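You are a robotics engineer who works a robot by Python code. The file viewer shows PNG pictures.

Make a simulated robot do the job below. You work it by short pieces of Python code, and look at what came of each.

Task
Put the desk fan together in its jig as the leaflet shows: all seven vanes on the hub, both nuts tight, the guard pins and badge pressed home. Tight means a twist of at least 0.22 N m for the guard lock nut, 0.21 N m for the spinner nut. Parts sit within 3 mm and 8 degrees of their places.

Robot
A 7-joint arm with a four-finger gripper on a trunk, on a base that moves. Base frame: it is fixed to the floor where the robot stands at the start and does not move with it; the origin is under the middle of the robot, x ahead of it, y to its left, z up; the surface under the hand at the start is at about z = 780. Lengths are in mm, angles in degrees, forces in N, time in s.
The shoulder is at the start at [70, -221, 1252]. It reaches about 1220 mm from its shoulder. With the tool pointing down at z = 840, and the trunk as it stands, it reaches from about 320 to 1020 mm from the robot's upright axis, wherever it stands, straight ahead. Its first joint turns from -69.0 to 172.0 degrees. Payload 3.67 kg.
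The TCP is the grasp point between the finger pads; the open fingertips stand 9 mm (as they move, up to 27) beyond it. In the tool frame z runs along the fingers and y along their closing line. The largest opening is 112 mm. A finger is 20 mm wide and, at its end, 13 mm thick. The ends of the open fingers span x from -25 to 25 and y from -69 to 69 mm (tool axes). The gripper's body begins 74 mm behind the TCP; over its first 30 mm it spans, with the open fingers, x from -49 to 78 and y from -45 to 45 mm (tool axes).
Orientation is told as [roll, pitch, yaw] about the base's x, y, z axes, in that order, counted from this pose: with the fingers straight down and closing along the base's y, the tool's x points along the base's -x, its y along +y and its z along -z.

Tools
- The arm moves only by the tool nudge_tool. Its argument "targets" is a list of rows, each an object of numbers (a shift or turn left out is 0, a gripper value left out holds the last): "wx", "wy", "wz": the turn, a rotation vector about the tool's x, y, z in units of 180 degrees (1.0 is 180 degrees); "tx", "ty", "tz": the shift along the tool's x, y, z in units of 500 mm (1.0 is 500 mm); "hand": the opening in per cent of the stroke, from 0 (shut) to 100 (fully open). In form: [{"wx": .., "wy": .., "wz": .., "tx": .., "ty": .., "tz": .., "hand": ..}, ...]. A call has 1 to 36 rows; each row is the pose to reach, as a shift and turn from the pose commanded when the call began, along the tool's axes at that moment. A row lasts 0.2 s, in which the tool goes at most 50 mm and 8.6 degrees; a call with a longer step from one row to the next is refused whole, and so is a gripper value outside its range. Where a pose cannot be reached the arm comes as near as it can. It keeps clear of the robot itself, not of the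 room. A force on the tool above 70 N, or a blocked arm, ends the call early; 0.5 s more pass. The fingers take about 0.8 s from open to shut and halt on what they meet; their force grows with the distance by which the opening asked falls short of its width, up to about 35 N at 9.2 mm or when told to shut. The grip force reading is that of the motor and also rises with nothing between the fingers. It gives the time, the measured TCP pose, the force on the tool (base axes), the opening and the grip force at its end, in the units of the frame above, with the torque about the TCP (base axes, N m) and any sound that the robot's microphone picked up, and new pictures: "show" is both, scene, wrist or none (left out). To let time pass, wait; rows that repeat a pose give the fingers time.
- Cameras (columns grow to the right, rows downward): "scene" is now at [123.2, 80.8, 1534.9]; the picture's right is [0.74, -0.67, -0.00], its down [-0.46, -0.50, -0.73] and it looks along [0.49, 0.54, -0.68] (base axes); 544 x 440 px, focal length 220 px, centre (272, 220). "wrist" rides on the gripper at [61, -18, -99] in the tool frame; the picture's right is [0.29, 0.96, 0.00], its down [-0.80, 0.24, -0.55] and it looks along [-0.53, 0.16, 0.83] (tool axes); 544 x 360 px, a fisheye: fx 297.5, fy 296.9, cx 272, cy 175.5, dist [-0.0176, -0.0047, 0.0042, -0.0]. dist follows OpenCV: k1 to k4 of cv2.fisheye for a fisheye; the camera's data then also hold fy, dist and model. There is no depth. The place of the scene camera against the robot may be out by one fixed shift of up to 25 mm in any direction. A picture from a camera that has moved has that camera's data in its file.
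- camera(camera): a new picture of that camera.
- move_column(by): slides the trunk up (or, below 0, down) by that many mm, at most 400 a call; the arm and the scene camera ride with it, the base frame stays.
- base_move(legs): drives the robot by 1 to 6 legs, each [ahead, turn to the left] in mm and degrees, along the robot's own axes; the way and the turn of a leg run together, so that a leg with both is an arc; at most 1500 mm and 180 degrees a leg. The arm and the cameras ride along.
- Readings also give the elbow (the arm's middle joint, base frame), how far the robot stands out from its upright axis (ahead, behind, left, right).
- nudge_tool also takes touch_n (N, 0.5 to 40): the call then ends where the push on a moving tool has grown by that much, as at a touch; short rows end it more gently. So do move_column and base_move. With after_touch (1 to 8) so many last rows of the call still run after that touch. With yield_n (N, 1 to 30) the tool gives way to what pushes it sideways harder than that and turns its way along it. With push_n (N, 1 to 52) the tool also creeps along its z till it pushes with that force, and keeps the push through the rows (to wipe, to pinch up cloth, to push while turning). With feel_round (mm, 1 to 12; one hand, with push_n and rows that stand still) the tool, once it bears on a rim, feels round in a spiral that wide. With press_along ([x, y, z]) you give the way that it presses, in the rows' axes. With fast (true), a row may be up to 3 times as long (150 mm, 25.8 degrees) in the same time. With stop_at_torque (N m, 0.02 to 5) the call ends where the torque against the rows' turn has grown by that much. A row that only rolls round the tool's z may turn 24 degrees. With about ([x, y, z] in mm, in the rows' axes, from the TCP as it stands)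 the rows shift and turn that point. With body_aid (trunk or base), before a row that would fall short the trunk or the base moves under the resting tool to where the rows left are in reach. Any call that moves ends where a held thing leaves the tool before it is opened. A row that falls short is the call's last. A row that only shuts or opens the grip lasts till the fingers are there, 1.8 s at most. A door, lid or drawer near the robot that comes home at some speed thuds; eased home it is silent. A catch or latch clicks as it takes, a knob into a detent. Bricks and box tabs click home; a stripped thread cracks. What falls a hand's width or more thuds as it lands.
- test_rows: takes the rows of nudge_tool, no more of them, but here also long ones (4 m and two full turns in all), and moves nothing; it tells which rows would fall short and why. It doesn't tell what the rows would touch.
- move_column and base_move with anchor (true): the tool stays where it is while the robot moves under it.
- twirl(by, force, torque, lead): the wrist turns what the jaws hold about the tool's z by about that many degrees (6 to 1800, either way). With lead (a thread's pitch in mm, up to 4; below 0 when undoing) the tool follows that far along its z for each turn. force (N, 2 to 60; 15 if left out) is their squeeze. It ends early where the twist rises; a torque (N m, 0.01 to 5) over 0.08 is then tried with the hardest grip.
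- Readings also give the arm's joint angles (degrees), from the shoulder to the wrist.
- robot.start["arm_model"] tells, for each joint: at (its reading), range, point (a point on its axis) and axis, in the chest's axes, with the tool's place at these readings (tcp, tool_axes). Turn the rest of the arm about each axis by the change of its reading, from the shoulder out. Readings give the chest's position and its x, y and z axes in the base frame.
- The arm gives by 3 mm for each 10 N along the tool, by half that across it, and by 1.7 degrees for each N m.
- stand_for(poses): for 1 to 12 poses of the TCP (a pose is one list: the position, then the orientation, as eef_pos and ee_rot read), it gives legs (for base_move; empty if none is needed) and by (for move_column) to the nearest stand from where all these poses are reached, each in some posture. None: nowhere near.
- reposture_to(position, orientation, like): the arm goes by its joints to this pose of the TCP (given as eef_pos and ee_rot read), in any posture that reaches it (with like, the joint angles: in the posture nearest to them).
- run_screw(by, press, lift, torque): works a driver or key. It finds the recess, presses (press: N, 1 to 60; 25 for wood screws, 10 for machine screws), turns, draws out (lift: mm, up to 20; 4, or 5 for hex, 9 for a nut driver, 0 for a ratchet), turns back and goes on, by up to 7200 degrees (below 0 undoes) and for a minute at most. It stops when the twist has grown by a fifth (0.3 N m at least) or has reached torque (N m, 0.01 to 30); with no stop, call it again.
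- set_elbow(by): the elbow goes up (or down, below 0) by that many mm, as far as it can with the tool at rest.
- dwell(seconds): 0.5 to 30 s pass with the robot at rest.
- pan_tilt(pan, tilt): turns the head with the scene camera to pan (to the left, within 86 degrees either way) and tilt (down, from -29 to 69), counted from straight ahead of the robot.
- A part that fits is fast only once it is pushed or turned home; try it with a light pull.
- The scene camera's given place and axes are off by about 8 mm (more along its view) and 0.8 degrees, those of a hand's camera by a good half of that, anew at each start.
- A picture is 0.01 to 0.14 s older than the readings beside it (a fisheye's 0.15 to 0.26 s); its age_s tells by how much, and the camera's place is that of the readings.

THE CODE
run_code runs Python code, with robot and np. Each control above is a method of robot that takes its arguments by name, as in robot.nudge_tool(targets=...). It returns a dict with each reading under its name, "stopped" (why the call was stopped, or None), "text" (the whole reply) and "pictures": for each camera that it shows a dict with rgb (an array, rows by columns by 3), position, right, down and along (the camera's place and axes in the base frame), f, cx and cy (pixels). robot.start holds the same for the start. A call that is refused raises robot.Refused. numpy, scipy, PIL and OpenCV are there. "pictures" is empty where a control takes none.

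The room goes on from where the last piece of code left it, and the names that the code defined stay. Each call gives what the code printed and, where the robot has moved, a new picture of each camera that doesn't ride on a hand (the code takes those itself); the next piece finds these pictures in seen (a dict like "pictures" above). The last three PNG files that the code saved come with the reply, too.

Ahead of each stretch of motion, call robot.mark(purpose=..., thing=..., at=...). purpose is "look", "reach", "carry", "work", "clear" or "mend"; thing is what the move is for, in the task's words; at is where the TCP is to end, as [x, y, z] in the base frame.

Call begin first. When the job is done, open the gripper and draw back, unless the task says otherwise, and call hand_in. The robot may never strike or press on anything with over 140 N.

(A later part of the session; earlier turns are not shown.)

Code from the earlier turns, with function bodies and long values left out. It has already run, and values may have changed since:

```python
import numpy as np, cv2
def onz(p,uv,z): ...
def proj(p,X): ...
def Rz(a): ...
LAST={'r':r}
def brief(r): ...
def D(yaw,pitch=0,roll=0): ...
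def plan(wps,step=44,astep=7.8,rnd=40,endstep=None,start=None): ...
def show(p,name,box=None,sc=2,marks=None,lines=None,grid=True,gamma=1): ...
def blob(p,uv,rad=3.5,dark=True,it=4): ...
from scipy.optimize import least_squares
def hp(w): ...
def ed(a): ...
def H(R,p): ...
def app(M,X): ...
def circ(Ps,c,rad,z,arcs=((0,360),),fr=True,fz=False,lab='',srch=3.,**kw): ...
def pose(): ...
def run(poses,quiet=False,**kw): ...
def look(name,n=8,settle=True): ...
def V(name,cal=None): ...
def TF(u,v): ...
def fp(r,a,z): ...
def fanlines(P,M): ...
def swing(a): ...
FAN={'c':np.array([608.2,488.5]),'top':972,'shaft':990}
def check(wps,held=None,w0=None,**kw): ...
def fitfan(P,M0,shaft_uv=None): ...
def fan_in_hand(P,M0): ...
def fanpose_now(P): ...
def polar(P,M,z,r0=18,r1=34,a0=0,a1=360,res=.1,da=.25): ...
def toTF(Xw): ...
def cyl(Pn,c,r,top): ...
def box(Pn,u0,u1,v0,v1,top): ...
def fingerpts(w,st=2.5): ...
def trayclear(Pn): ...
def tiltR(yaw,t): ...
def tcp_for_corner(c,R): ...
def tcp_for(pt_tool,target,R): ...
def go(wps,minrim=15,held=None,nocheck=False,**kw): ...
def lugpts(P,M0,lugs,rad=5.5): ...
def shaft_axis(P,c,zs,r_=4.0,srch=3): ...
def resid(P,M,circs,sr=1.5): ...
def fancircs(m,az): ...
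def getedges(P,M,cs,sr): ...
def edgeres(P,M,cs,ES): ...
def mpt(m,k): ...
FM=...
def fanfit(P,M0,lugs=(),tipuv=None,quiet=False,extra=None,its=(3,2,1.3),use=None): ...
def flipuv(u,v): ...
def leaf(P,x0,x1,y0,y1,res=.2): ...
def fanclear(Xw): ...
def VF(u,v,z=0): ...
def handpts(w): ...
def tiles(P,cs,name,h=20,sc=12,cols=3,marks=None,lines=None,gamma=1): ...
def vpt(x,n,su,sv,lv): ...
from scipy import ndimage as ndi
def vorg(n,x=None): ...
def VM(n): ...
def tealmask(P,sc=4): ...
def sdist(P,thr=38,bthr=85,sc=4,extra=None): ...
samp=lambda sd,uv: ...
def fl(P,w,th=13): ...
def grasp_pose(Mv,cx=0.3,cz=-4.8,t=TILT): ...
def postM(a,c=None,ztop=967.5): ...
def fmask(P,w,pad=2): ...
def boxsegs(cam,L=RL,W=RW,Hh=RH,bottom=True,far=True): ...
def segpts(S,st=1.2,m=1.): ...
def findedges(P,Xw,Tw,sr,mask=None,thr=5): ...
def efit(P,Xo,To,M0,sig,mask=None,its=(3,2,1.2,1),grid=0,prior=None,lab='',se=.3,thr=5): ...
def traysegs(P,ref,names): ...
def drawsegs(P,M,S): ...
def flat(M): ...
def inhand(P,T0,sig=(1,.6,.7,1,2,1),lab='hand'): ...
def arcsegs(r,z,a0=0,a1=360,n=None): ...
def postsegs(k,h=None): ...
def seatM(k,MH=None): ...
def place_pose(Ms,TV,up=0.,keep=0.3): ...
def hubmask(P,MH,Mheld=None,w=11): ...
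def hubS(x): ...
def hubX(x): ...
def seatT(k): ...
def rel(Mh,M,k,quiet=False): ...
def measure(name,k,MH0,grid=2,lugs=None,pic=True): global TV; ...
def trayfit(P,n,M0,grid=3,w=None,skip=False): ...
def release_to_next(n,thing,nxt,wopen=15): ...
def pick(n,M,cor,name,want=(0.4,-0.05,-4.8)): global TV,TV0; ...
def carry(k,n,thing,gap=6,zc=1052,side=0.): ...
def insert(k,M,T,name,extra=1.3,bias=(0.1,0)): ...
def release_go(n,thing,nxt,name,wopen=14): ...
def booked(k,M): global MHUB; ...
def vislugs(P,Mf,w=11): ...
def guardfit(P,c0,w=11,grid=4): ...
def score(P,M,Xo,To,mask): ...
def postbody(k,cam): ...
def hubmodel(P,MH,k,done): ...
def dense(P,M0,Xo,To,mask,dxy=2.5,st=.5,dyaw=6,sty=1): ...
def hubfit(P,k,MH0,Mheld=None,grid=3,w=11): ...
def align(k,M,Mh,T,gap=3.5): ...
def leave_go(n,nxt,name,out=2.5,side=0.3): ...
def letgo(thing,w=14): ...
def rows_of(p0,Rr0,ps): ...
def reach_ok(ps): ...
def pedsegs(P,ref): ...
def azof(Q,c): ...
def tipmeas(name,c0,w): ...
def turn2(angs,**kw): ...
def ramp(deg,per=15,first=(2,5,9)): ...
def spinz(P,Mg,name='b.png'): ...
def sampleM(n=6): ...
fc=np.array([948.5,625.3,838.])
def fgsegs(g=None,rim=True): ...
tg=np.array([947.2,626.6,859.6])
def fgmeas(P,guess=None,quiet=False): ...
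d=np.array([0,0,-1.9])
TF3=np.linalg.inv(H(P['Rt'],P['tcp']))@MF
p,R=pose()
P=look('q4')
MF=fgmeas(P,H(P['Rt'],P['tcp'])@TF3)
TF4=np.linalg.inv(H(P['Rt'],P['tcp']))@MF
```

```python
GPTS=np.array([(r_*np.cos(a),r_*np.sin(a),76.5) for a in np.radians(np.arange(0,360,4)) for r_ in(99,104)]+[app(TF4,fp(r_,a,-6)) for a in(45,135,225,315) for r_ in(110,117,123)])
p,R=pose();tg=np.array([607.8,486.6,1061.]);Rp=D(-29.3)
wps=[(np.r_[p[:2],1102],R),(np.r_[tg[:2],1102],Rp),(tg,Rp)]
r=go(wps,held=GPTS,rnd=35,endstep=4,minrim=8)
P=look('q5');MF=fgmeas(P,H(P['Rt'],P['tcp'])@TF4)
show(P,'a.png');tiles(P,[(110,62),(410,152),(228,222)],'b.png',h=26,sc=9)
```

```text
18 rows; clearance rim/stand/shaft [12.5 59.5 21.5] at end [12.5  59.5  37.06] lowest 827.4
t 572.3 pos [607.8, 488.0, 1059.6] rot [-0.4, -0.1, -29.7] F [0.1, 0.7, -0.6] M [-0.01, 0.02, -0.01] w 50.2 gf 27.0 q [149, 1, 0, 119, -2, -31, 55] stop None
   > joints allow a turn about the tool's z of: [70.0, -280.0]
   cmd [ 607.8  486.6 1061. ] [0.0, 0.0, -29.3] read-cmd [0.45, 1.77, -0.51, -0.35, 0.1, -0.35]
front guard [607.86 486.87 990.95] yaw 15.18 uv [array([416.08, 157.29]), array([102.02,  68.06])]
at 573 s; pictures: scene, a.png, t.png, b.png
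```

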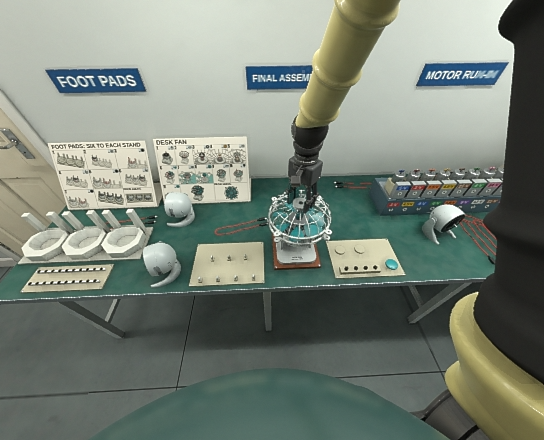

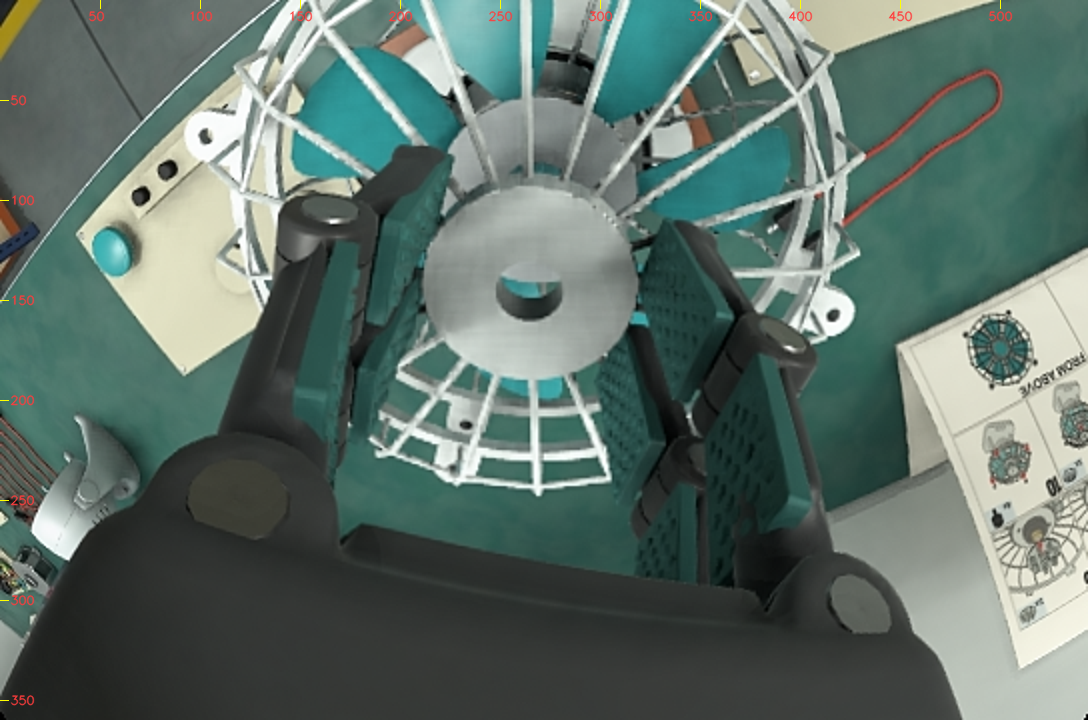

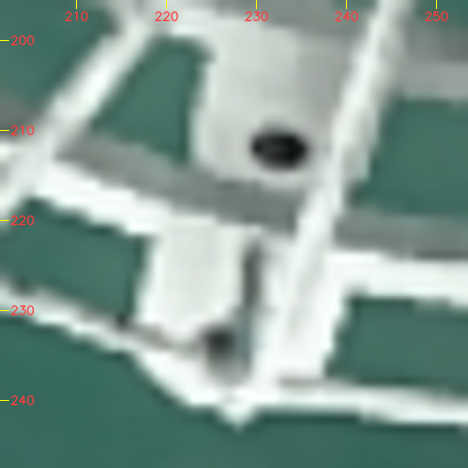

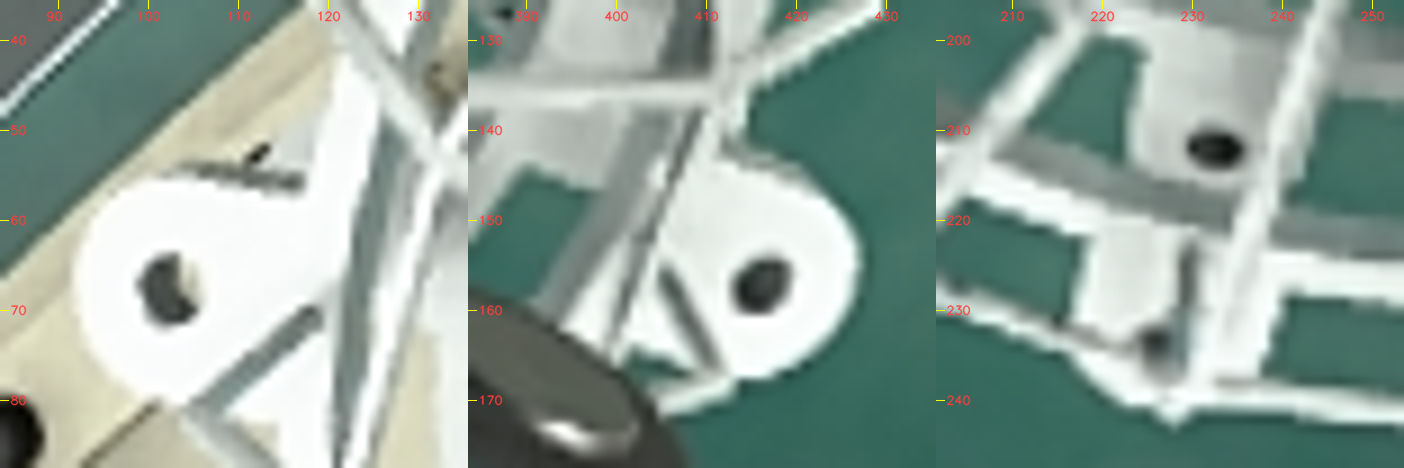

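```python
Q4=V('q4');g4=Q4['rgb'].astype(int);mfg=ndi.binary_dilation((g4[...,0]>85)&(g4[...,0]>g4[...,1]-28),iterations=2)|fmask(Q4,50)
def rearfit(P,c0,grid=3):
    M0=H(Rz(15.05),c0)
    S=np.array(arcsegs(FM['rimo'],FM['rimz'],0,360,72)+arcsegs(FM['rimi'],FM['rimz'],0,360,72))+[FM['gx'],FM['gy'],0]
    ang=np.degrees(np.arctan2(S[:,0,1],S[:,0,0]))+2.5;S=S[np.abs((ang+22.5)%45-22.5)>5.5]
    S=np.concatenate([S]+[np.array(arcsegs(2.7,0,0,360,12))+mpt(FM,a) for a in(45,135,225,315) for _ in range(3)])
    S=np.concatenate([S,np.array(arcsegs(DISC[3],DISC[2],60,200))+[DISC[0],DISC[1],0]])
    Xo,To=segpts(S,1,.4)
    M=efit(P,Xo,To,M0,[3,3,1.5,.3,.3,.4],mfg,grid=grid,its=(2,1.5,1.2,1),lab='rear');return M,S
# the disc's edge in the guard frame, from the picture taken at the same heading
Qs=V('s3');Ms3,_=guardfit(Qs,[608,486.5,922.8],w=26,grid=2)
c=circ(Qs,Ms3[:2,3],34,Ms3[2,3]+50.5,arcs=((100,135),(160,200)),sign=-1,lab='disc');DISC=np.r_[app(np.linalg.inv(Ms3),np.r_[c[:2],c[3]]),c[2]];print(DISC)
Mr,S=rearfit(P,[607.8,486.8,922.5])
def relFR(MF,Mr):
    T=np.linalg.inv(Mr@H(np.eye(3),[FM['gx'],FM['gy'],40.4]))@MF;print('front vs rear',T[:3,3],'yaw',np.degrees(np.arctan2(T[1,0],T[0,0])));return T
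T=relFR(H(P['Rt'],P['tcp'])@TF4,Mr);print(Mr[:3,3])
Q=dict(P);Q['rgb']=(P['rgb']*(1-.5*mfg[...,None])).astype(np.uint8)
show(Q,'a.png',box=(90,0,440,260),sc=4,marks=efit.e[::3],grid=False)
```

```text
guard dx [-0.01  0.3   0.02  0.26 -0.1  -0.26] sd [0.07 0.06 0.06 0.12 0.11 0.06] n 208 / 472 med 0.12
disc c [608.13, 486.5] r 33.92 z 973.32 n 20 med 0.11
[ 0.23 -0.1  50.5  33.92]
rear dx [-0.42  1.59  0.18  0.16 -0.32  0.56] sd [0.09 0.04 0.12 0.1  0.1  0.07] n 294 / 1324 med 0.13
front vs rear [ 0.77 -0.95 27.66] yaw -0.49028315796214517
[606.98 488.23 922.68]
at 573 s; pictures: a.png
```

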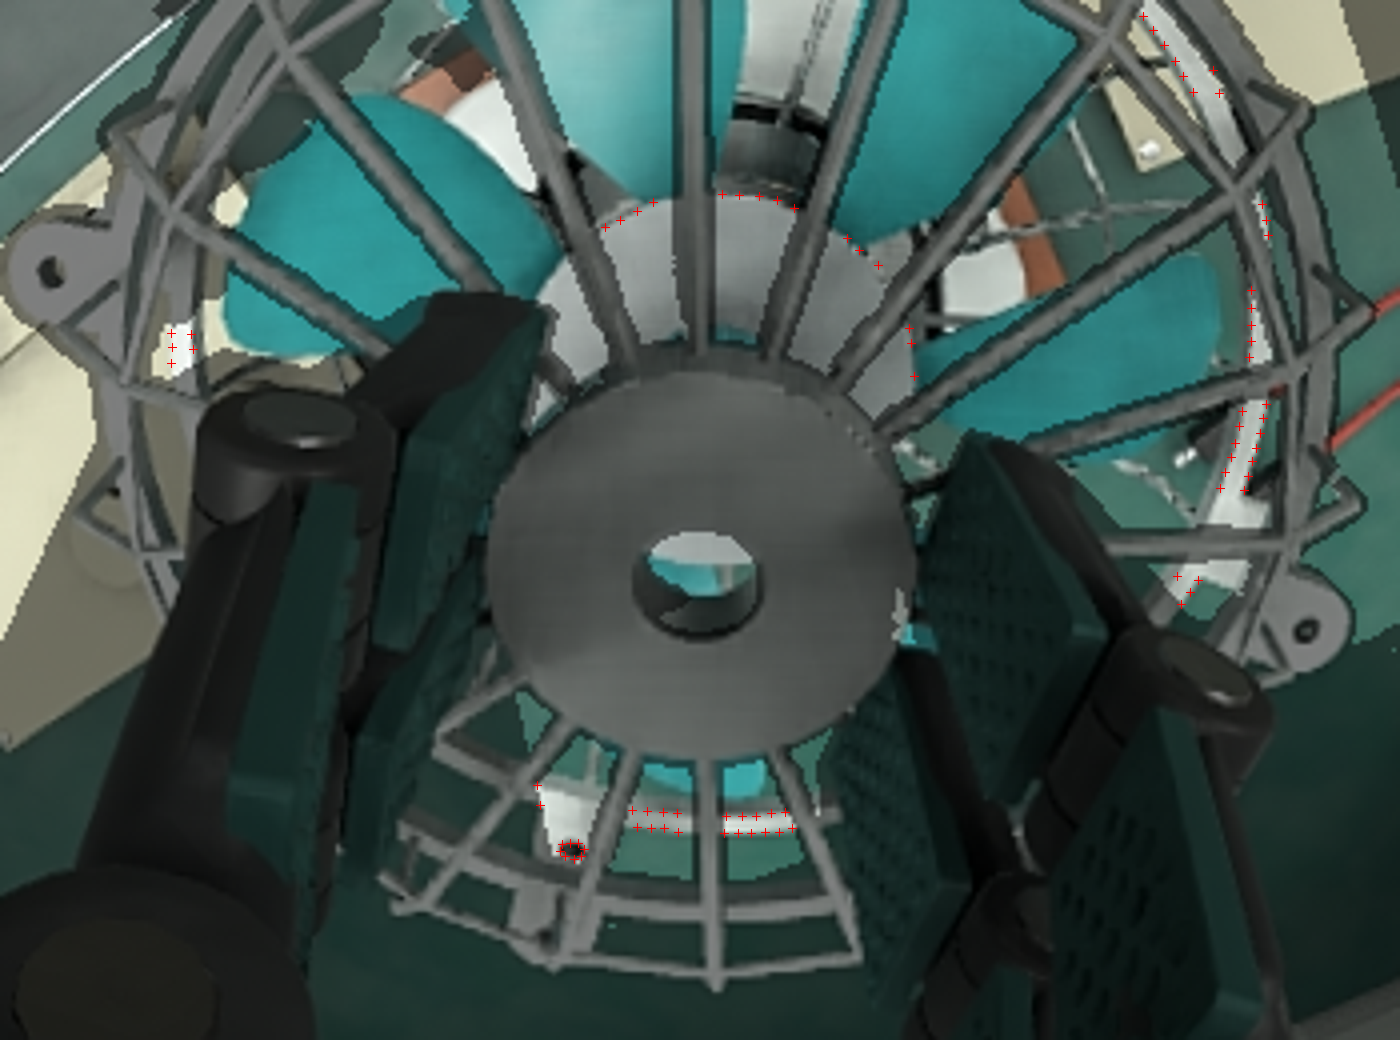

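```python
def fgcorrect(T,Mr,dz,n=3,**kw):
    p,R=pose();c=app(H(R,p)@TF4,np.zeros(3));yw=np.degrees(np.arctan2(T[1,0],T[0,0]));d=flat(Mr)[:3,:3]@np.array([-T[0,3],-T[1,3],0]);ps=[]
    Q=Rz(-yw)
    for z in dz: ps.append((c+d+[0,0,-z]+Q@(p-c),Q@R))
    return run(ps,**kw)
r=fgcorrect(T,Mr,(3,7,10,11.5))
P=look('q6');Mr,S=rearfit(P,Mr[:3,3],grid=2);MF=fgmeas(P,H(P['Rt'],P['tcp'])@TF4);T=relFR(H(P['Rt'],P['tcp'])@TF4,Mr)
show(P,'a.png',box=(90,0,440,260),sc=4,marks=efit.e[::3],grid=False)
```

```text
t 574.0 pos [605.8, 487.5, 1049.1] rot [-0.4, -0.2, -29.2] F [0.1, 0.0, -0.4] M [0.01, -0.01, 0.02] w 50.2 gf 27.0 q [148, 1, 0, 119, -2, -30, 55] stop None
   > joints allow a turn about the tool's z of: [80.0, -280.0]
   cmd [ 606.8  487.3 1049.5] [0.0, 0.0, -28.81] read-cmd [-0.12, 0.12, 0.5, -0.44, 0.06, -0.39]
rear dx [ 0.07  1.43 -0.4   0.23 -0.41 -0.01] sd [0.1  0.06 0.13 0.11 0.1  0.37] n 177 / 1324 med 0.25
front guard [606.83 487.54 979.5 ] yaw 15.68 uv [array([416.08, 157.28]), array([101.92,  68.07])]
front vs rear [-0.04 -1.39 16.57] yaw 0.5711177076940084
at 574 s; pictures: scene, a.png
```

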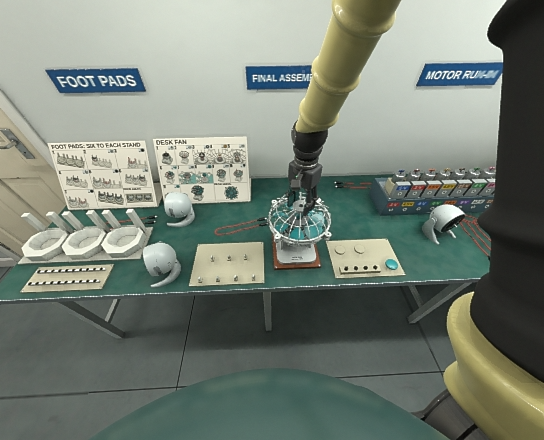

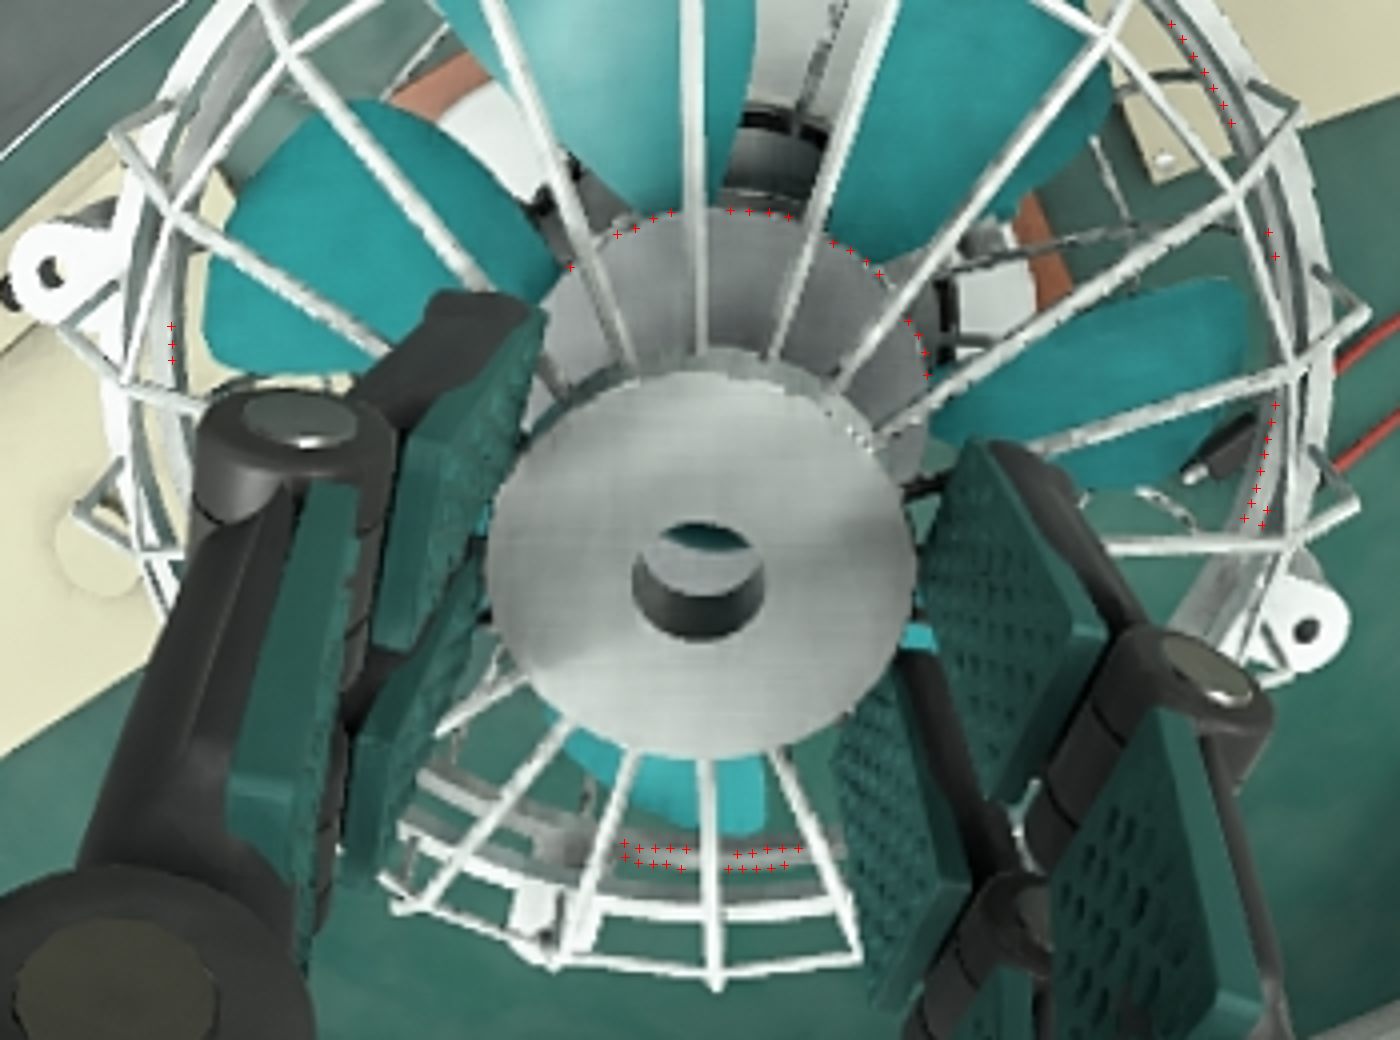

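```python
T2=T.copy();T2[:3,:3]=np.eye(3);T2[1,3]=-1.2
r=fgcorrect(T2,Mr,(1,2.5,4.5,6.5,8.5,10.2,11.5),touch_n=5)
P=look('q7');MF=fgmeas(P,H(P['Rt'],P['tcp'])@TF4);brief(LAST['r'])
c=circ(P,Mr[:2,3],33.92,Mr[2,3]+50.5,arcs=((100,135),(160,200)),sign=-1,lab='disc',fr=False)
show(P,'a.png',box=(80,0,440,260),sc=4,grid=False);tiles(P,[(110,62),(410,152),(228,226)],'b.png',h=22,sc=10)
```

```text
t 576.6 pos [607.2, 489.2, 1040.3] rot [-0.3, -0.1, -29.1] F [-0.2, -2.7, 2.4] M [0.11, -0.02, 0.08] w 50.2 gf 27.3 q [147, 1, 0, 119, -2, -28, 55] stop stopped in row 7: the force on the tool changed by as much as was asked; the commanded pose now lies on the row's line, as far along as the tool got
   > joints allow a turn about the tool's z of: [80.0, -280.0]
   > stopped in row 7: the force on the tool changed by as much as was asked; the commanded pose now lies on the row's line, as far along as the tool got
   cmd [ 606.54  488.47 1039.85] [0.0, 0.0, -28.81] read-cmd [1.02, 0.7, 0.01, -0.29, 0.05, -0.28]
front guard [606.73 488.98 969.45] yaw 15.61 uv [array([416.11, 157.31]), array([102.58,  67.81])]
t 577.1 pos [606.7, 488.9, 1040.2] rot [-0.2, -0.1, -29.2] F [0.9, 0.2, -0.4] M [0.1, -0.03, -0.09] w 50.2 gf 26.6 q [147, 1, 0, 119, -2, -28, 55] stop None
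   > mean force: [0.11, -1.19, 0.96]
disc c [606.53, 488.97] r 33.92 z 972.79 n 20 med 0.15
at 577 s; pictures: scene, a.png, t.png, b.png
```

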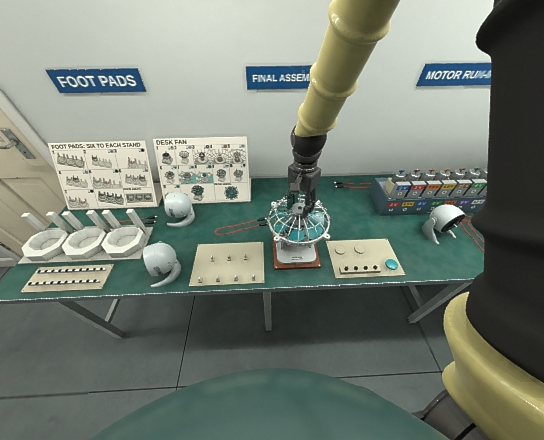

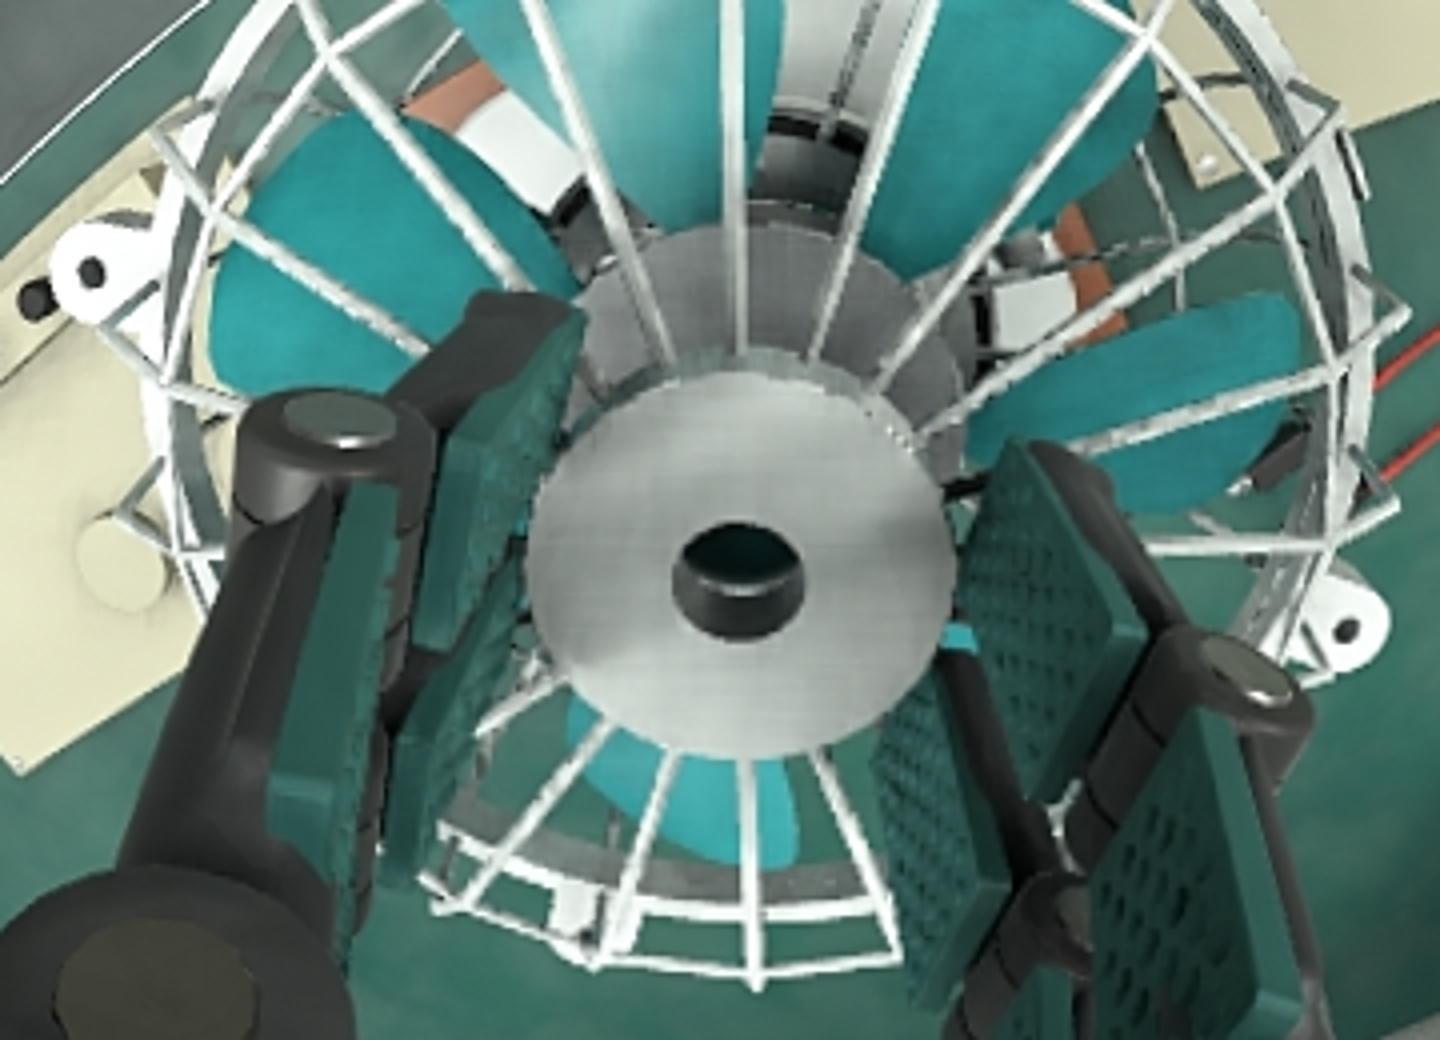

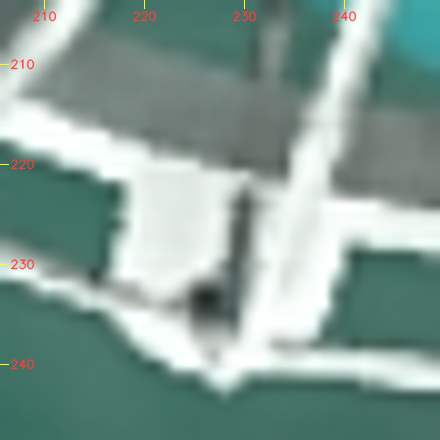

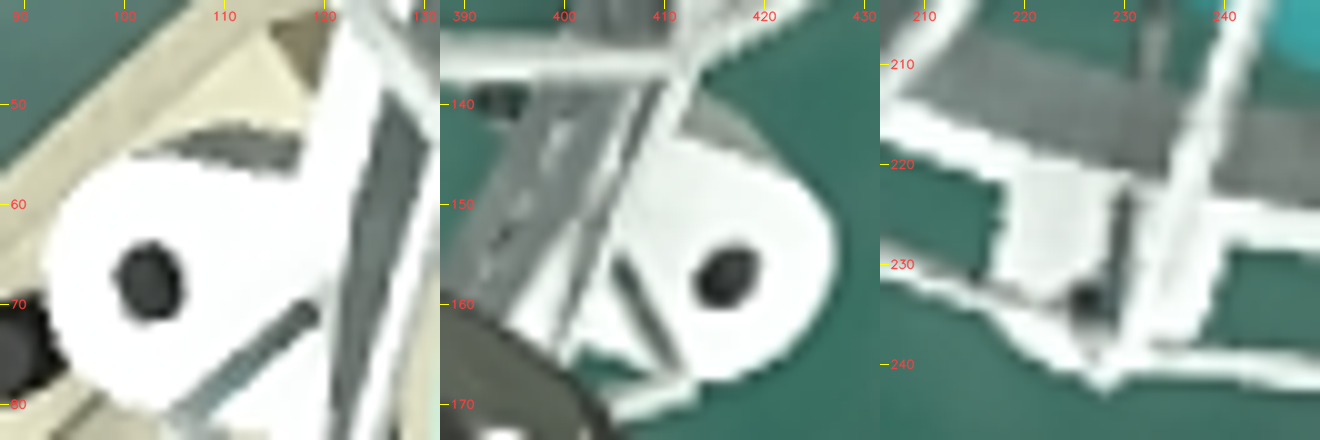

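```python
p,R=pose();robot.mark(purpose='clear',thing='front guard',at=[float(p[0]),float(p[1]),1065.])
r=run([(p+[0,-.2,-.9],R),(p+[0,-.2,-.9],R,hp(54)),(p+[0,-.2,-.5],R,hp(60))])
Q=look('q8',settle=False);MFS=fgmeas(Q,MF)
FAN.update(dome=1021,lugtop=970,shaft=1021)
PV=[87,51.3,15.3,-20.3];PX=17.5
def pin_pose(c,yaw,ztip): R=D(yaw);return tcp_for(np.array([PX,0,27.]),np.r_[c[:2],ztip],R),R
pg,Rg=pin_pose(TF(-70.8,PV[0]),15,818)
p,R=pose()
wps=[(np.r_[p[:2],1068],R),(np.r_[pg[:2],1064],D(10),hp(23)),(pg,Rg,hp(23))]
robot.mark(purpose='reach',thing='first guard pin',at=[float(pg[0]),float(pg[1]),829.])
check(wps,rnd=18,endstep=4)
ps=plan(wps,rnd=18,endstep=4)
m=min(fanclear(handpts(60)@R_.T+p_)[0] for p_,R_,_ in ps[2:]);print('clearance after the lift',m);assert m>12 and reach_ok(ps)
r=run(ps);P=look('p1');show(P,'a.png',gamma=.8)
```

```text
t 578.3 pos [605.4, 489.8, 1037.8] rot [-0.2, 0.0, -29.2] F [0.2, -0.1, -1.1] M [0.01, -0.04, -0.01] w 60.5 gf 0.1 q [147, 1, 0, 119, -2, -28, 55] stop None
   > joints allow a turn about the tool's z of: [80.0, -280.0]
   cmd [ 606.54  488.27 1039.35] [0.0, 0.0, -28.81] read-cmd [-0.23, 2.37, -1.42, -0.19, 0.09, -0.41]
front guard [607.23 487.28 970.15] yaw 15.67 uv [array([414.99, 158.88]), array([100.26,  69.85])]
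15 rows; clearance rim/stand/shaft [ 0.67 33.76 12.85] at end [ 22.76  33.76 128.76] lowest 818.0
clearance after the lift 20.362959516865885
t 581.8 pos [564.4, 296.1, 845.0] rot [-0.3, 0.0, 14.7] F [-0.3, 1.1, 0.4] M [-0.01, -0.01, -0.02] w 23.2 gf 0.2 q [130, 16, -12, 127, -31, -2, 21] stop None
   > joints allow a turn about the tool's z of: [260.0, -240.0]
   cmd [566.   295.24 845.  ] [0.0, 0.0, 15.0] read-cmd [-1.02, 0.28, -0.12, -0.31, -0.07, -0.26]
at 582 s; pictures: scene, a.png
```

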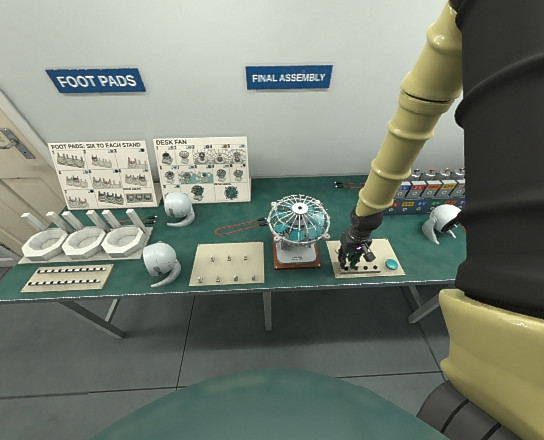

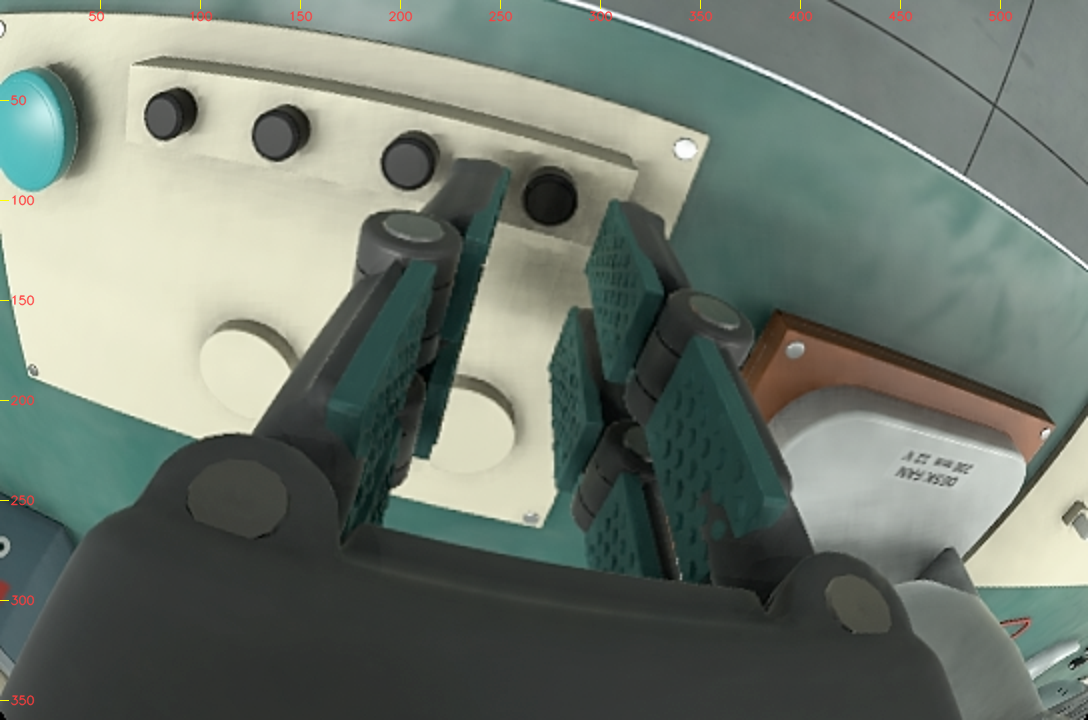

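```python
from skimage import measure as skm if 0 else None
```

```text
Traceback (most recent call last):
  File "code199", line 1
    from skimage import measure as skm if 0 else None
                                       ^^
SyntaxError: invalid syntax
at 582 s; pictures: none, as the robot has not moved
```

```python
PIN=dict(r=7.,h=11.5,ch=1.)
A36=np.radians(np.arange(0,360,5.))
def pinhull(P,c,r,h,ch=1.):
    ring=lambda rr,z:np.c_[c[0]+rr*np.cos(A36),c[1]+rr*np.sin(A36),np.full(72,c[2]+z)]
    uv=proj(P,np.vstack([ring(r,0),ring(r,h-ch),ring(r-ch,h)]))
    from scipy.spatial import ConvexHull
    return ConvexHull(uv).equations
def darkedge(P,uv0,R=24,mask=None,n=72):
    g=P['rgb'].astype(float).mean(2);a=np.radians(np.arange(0,360,360/n));s=np.arange(3,R,.1);out=[]
    for t in a:
        q=np.array(uv0)+s[:,None]*[np.cos(t),np.sin(t)];v=ndi.map_coordinates(g,[q[:,1],q[:,0]],order=1,mode='nearest')
        i=np.argmax(v>v[:15].mean()+38)
        if i<20 or i>len(s)-26:continue
        lo=v[max(0,i-30):i].min();hi=v[i+15:i+26].mean();j0=max(0,i-15);j=j0+np.argmax(v[j0:]>(lo+hi)/2)
        if mask is not None and mask[int(round(q[min(j+15,len(s)-1),1])),int(round(q[min(j+15,len(s)-1),0]))]:continue
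        out.append(q[j])
    return np.array(out)
def pinfit(P,idx,x0,free=False,w=None,show_=True):
    mk=fmask(P,w or P['w'],1)
    cen=lambda x,i:np.r_[x[:2]-36*i*ed(x[3]+90)[:2],x[2]]
    E={i:darkedge(P,proj(P,cen(x0,i)+[0,0,7]),mask=mk) for i in idx}
    def f(x):
        r,h=(x[4],x[5]) if free else(PIN['r'],PIN['h'])
        res=[(np.c_[E[i],np.ones(len(E[i]))]@pinhull(P,cen(x,i),r,h).T).max(1)/.25 for i in idx if len(E[i])]
        return np.concatenate(res+[[(x[3]-15)/.4,(x[2]-x0[2])/1.5]])
    s=least_squares(f,np.r_[x0[:4],[PIN['r'],PIN['h']] if free else []],loss='cauchy',diff_step=None,x_scale=1.)
    print('pins',s.x,'med',(np.median(np.abs(s.fun))*.25).round(2),[len(E[i]) for i in idx]);pinfit.E=E
    return s.x,cen
x0=np.r_[TF(-70.8,87)[:2],801,15]
xp,cen=pinfit(P,[0,1,2,3],x0,free=True)
show(P,'a.png',box=(60,25,330,130),sc=5,marks=np.vstack(list(pinfit.E.values()))[::3],gamma=.6)
Q=V('s2');xq,_=pinfit(Q,[0,1,2,3],x0,free=True)
Q=V('s1');xq,_=pinfit(Q,[0,1,2,3],x0,free=True)
show(V('l2'),'b.png',box=(185,120,225,160),sc=16)
```

```text
pins [549.03 290.04 802.01  15.32   6.88   9.13] med 0.11 [72, 56, 72, 72]
pins [547.13 289.34 801.87  15.22   6.88   9.03] med 0.09 [72, 62, 56, 53]
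pins [547.46 289.56 802.03  15.24   6.86   9.  ] med 0.09 [72, 72, 72, 72]
at 582 s; pictures: a.png, b.png
```

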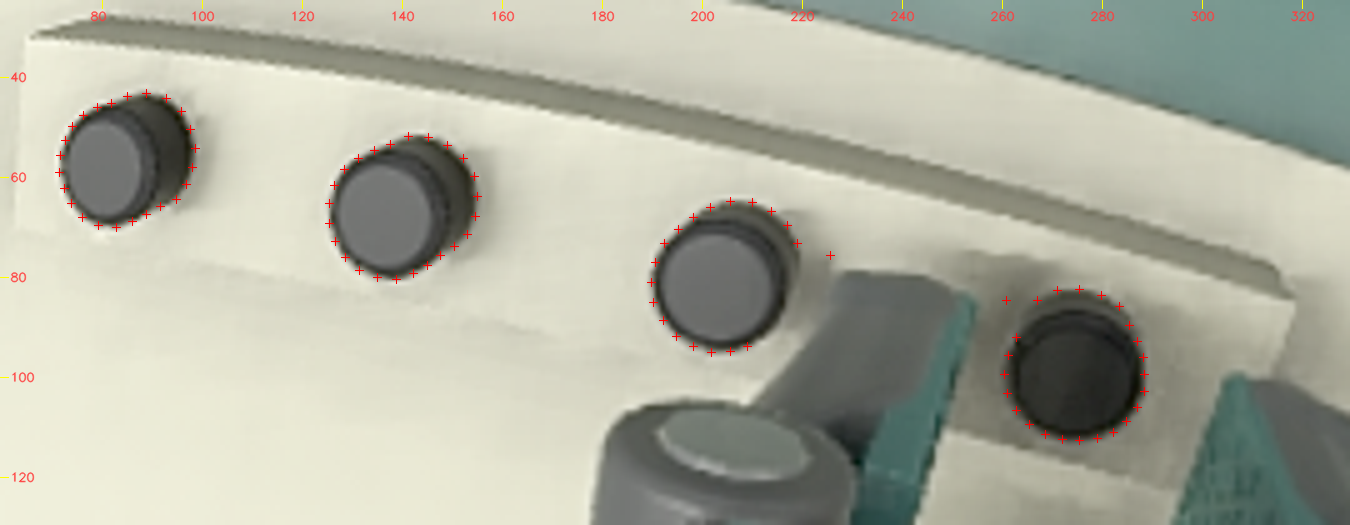

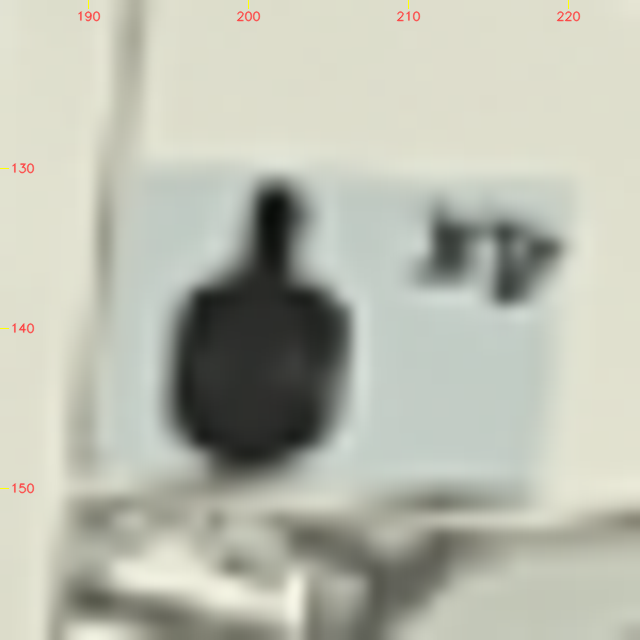

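```python
PIN.update(r=6.88,h=9.05)
def pinpick(xp,i,yaw,name,idx):
    c=cen(xp,i);pg,Rg=pin_pose(c,yaw,c[2]+2.2);p,R=pose();d=pg-p
    r=run([(p+d*[1,1,.4],Rg),(p+d*[1,1,.8],Rg),(pg,Rg,hp(20)),(pg,Rg,hp(15)),(pg,Rg,hp(10)),(pg,Rg,hp(5.5))])
    P=look(name,settle=False);return r,P
r,P=pinpick(xp,0,15,'p2',[1,2,3])
x2,_=pinfit(P,[1,2,3],xp,w=14);PT=P['Rt'].T@(cen(x2,0)-P['tcp']);print('head bottom centre in tool',PT)
show(P,'a.png',box=(225,65,325,145),sc=9,gamma=.5,lines=[proj(P,cen(x2,0)+np.c_[6.9*np.cos(A36),6.9*np.sin(A36),0*A36+z]) for z in(0,8)])
```

```text
t 583.9 pos [564.1, 294.1, 831.3] rot [-0.2, 0.0, 14.7] F [0.0, -0.1, 1.5] M [0.0, 0.02, 0.0] w 13.8 gf 26.9 q [129, 16, -12, 126, -31, -1, 21] stop None
   > mean force: [0.08, 0.06, 0.15]
   > joints allow a turn about the tool's z of: [260.0, -240.0]
   cmd [565.94 294.57 831.21] [0.0, 0.0, 15.0] read-cmd [-1.57, -0.42, 0.75, -0.22, -0.0, -0.32]
pins [550.27 289.84 799.74  15.27] med 0.08 [40, 72, 72]
head bottom centre in tool [16.36 -0.52 31.46]
at 584 s; pictures: scene, a.png
```

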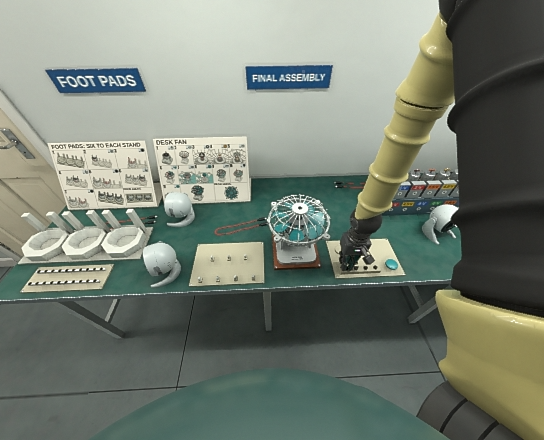

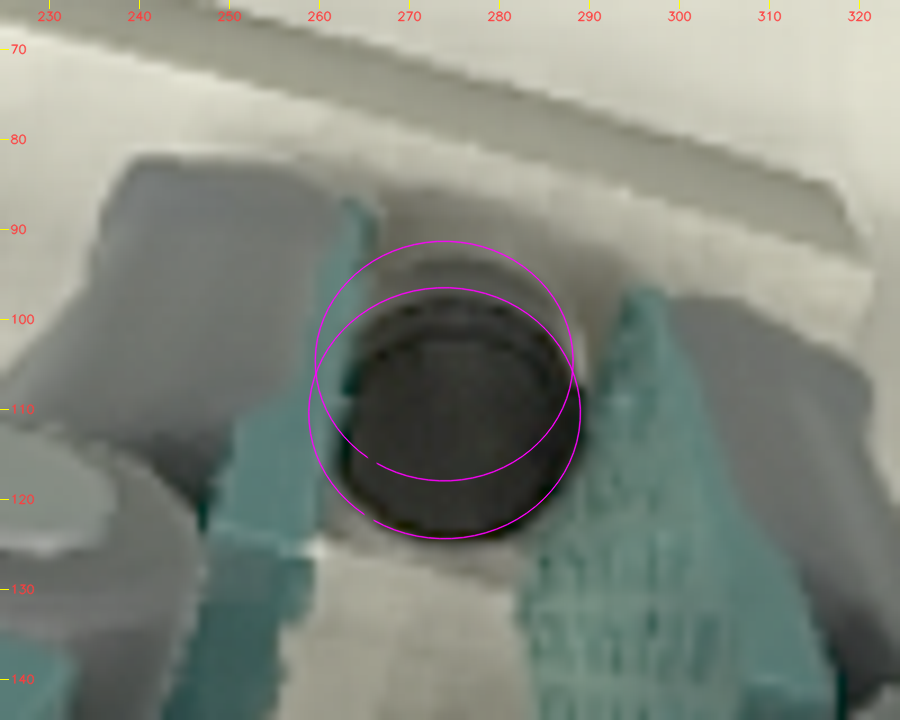

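```python
Q=V('q2');Mq=fgmeas(Q,H(Rz(16.3),[947.1,627.7,788.4]))
tiles(Q,[(122,35),(110,82),(112,128),(413,29),(428,78),(426,126),(269,240),(228,238),(192,222)],'a.png',h=14,sc=14,cols=3)
```

```text
front guard [947.1 627.7 788.4] yaw 16.28 uv [array([416.23, 156.61]), array([103.76,  66.47])]
at 584 s; pictures: t.png, a.png
```

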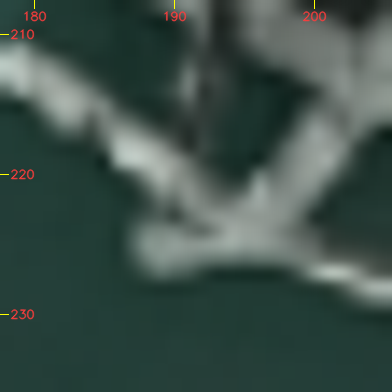

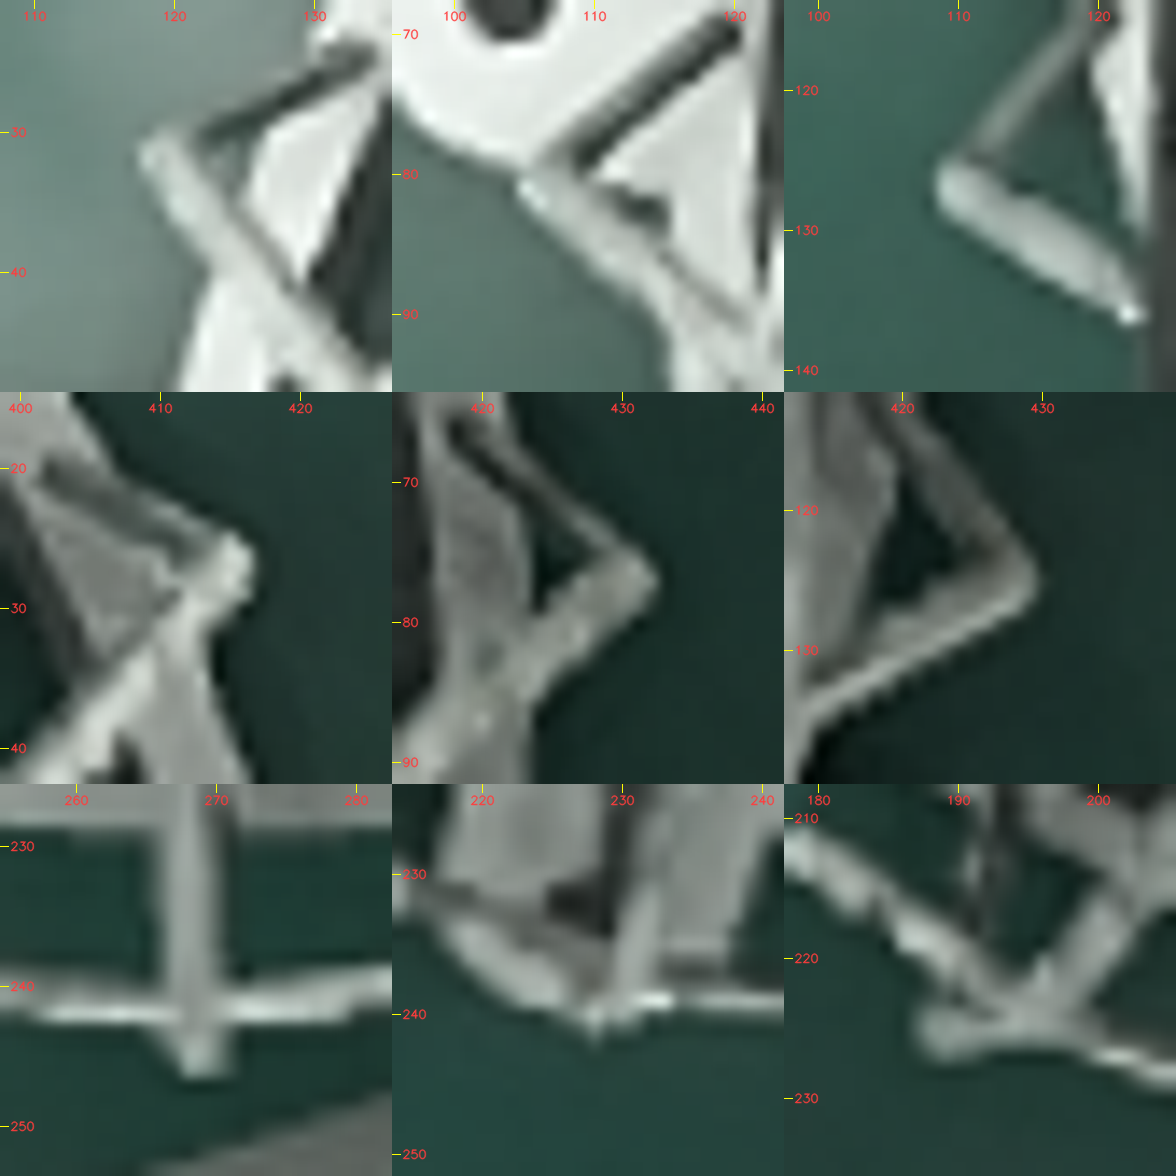

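```python
uvb=np.array([(119.3,31.7),(106,80.7),(110,127),(415,27),(430.7,77),(428.3,125),(268.8,245.3),(188.5,225.3)])
Mi=np.linalg.inv(Mq)
for hz in(20,24,28,32):
    L=app(Mi,onz(Q,uvb,Mq[2,3]+hz));print(hz,np.hypot(L[:,0],L[:,1]).round(1),(np.degrees(np.arctan2(L[:,1],L[:,0]))%360).round(1))
L=app(Mi,onz(Q,np.array([(120.5,69.5),(119.3,114.8),(402,20.5),(419,66.5)]),Mq[2,3]));print(np.hypot(L[:,0],L[:,1]),np.degrees(np.arctan2(L[:,1],L[:,0]))%360)
```

```text
20 [ 99.9 100.4 100.4  99.   99.5  99.8 101.8 101.4] [207.9 225.9 243.5  98.9  80.6  62.5 332.5 296.9]
24 [98.2 98.2 97.8 97.5 97.5 97.3 97.5 97.5] [207.1 225.  242.6  99.6  81.5  63.4 332.6 296.4]
28 [96.6 96.1 95.1 96.1 95.5 94.9 93.3 93.5] [206.3 224.  241.6 100.4  82.4  64.4 332.6 295.8]
32 [94.9 94.  92.5 94.6 93.6 92.5 89.  89.5] [205.4 223.  240.5 101.2  83.4  65.5 332.6 295.2]
[100.65 103.4  100.66 101.5 ] [224.88 243.34  99.6   81.2 ]
at 584 s; pictures: none, as the robot has not moved
```

```python
PROF=np.array([(0,1022),(27,1022),(28,1016),(83,1012),(99,995),(103,970),(105,969),(105,925)],float)
_rr=np.concatenate([np.linspace(PROF[i],PROF[i+1],40) for i in range(len(PROF)-1)])
from scipy.spatial import cKDTree;_kd=cKDTree(_rr)
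def fanclear(Xw):
    d=Xw[:,:2]-FAN['c'];rr=np.linalg.norm(d,axis=1);z=Xw[:,2]
    ring=_kd.query(np.c_[rr,z])[0];ring[(rr<105)&(z<np.interp(rr,PROF[:-1,0],PROF[:-1,1]))&(z>925)]=0
    lug=np.full(len(z),1e9)
    for k in range(4):
        lug=np.minimum(lug,np.hypot(np.maximum(0,np.linalg.norm(d-114*ed(60+90*k)[:2],axis=1)-10),np.maximum(0,np.maximum(z-FAN['lugs'][k],953-z))))
        lug=np.minimum(lug,np.hypot(np.maximum(0,np.linalg.norm(d-107*ed(15+90*k)[:2],axis=1)-9),np.maximum(0,np.maximum(z-972,953-z))))
    body=np.hypot(np.maximum(0,rr-100),np.maximum(0,z-925))
    return ring.min(),body.min(),lug.min()
FAN['c']=np.array([607.3,488.3]);FAN['lugs']=[970]*4
def heldpin(PT): return np.array([PT+[7*np.cos(a),7*np.sin(a),0] for a in np.radians(range(0,360,45))]+[PT+[0,0,z] for z in(5,10,14)])
def pin_inhand(P,zb):
    """centre of the held head's underside in the tool frame, its depth given"""
    g=P['rgb'].astype(float).mean(2);c0=P['tcp']+P['Rt']@[16.5,0,zb];az=azof(P,c0)
    a=circ(P,c0[:2],6.88,c0[2]+8.05,arcs=((az+135,az+215),),sign=1,fr=False,lab='far',srch=3.)
    return P['Rt'].T@(np.r_[a[:2],c0[2]]-P['tcp'])
PT=pin_inhand(P,30.1);print(PT)
def pincarry(a,yaw_pick,thing,via=None,zc=1040):
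    p,R=pose();Rp=D(a);lug=np.r_[FAN['c']+114*ed(a)[:2],969.3];ph=tcp_for(np.array([PT[0],0,64.]),lug,Rp)
    pre=[(p+[0,0,z],R,None) for z in(2.5,7,14,24)]
    wps=[(np.r_[p[:2],zc],R)]+(via or [])+[(np.r_[ph[:2],max(zc,ph[2]+4)],Rp),(ph,Rp)]
    mc=check(wps,held=heldpin(PT),rnd=30,endstep=4);assert mc[0]>6.5 and mc[2]>10
    ps=pre+plan(wps,rnd=30,endstep=4,start=pre[-1][:2]);assert reach_ok(ps)
    robot.mark(purpose='carry',thing=thing,at=[float(ph[0]),float(ph[1]),999.])
    r=run(ps);assert not r['stopped'] and 'out of reach' not in r['text']
    return lug
lug=pincarry(-30,15,'first guard pin',via=[(np.array([690,345,1040.]),D(-15))])
P=look('p3');show(P,'a.png');show(P,'b.png',box=(235,55,325,135),sc=10,gamma=.7,marks=[proj(P,lug)])
```

```text
far c [549.92, 290.18] r 6.88 z 809.16 n 21 med 0.05
[16.61 -0.1  30.1 ]
15 rows; clearance rim/stand/shaft [11.45 34.84 19.2 ] at end [11.45 65.71 19.2 ] lowest 793.2
t 587.9 pos [719.2, 422.8, 1034.1] rot [-0.2, -0.1, -30.4] F [-0.4, 0.0, 0.5] M [0.0, -0.01, -0.02] w 13.8 gf 26.9 q [142, 8, -6, 107, -5, -35, 50] stop None
   > joints allow a turn about the tool's z of: [140.0, -270.0]
   cmd [ 720.41  422.99 1033.3 ] [0.0, 0.0, -30.0] read-cmd [-1.32, 0.49, 1.27, -0.29, 0.03, -0.36]
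at 588 s; pictures: scene, a.png, b.png
```

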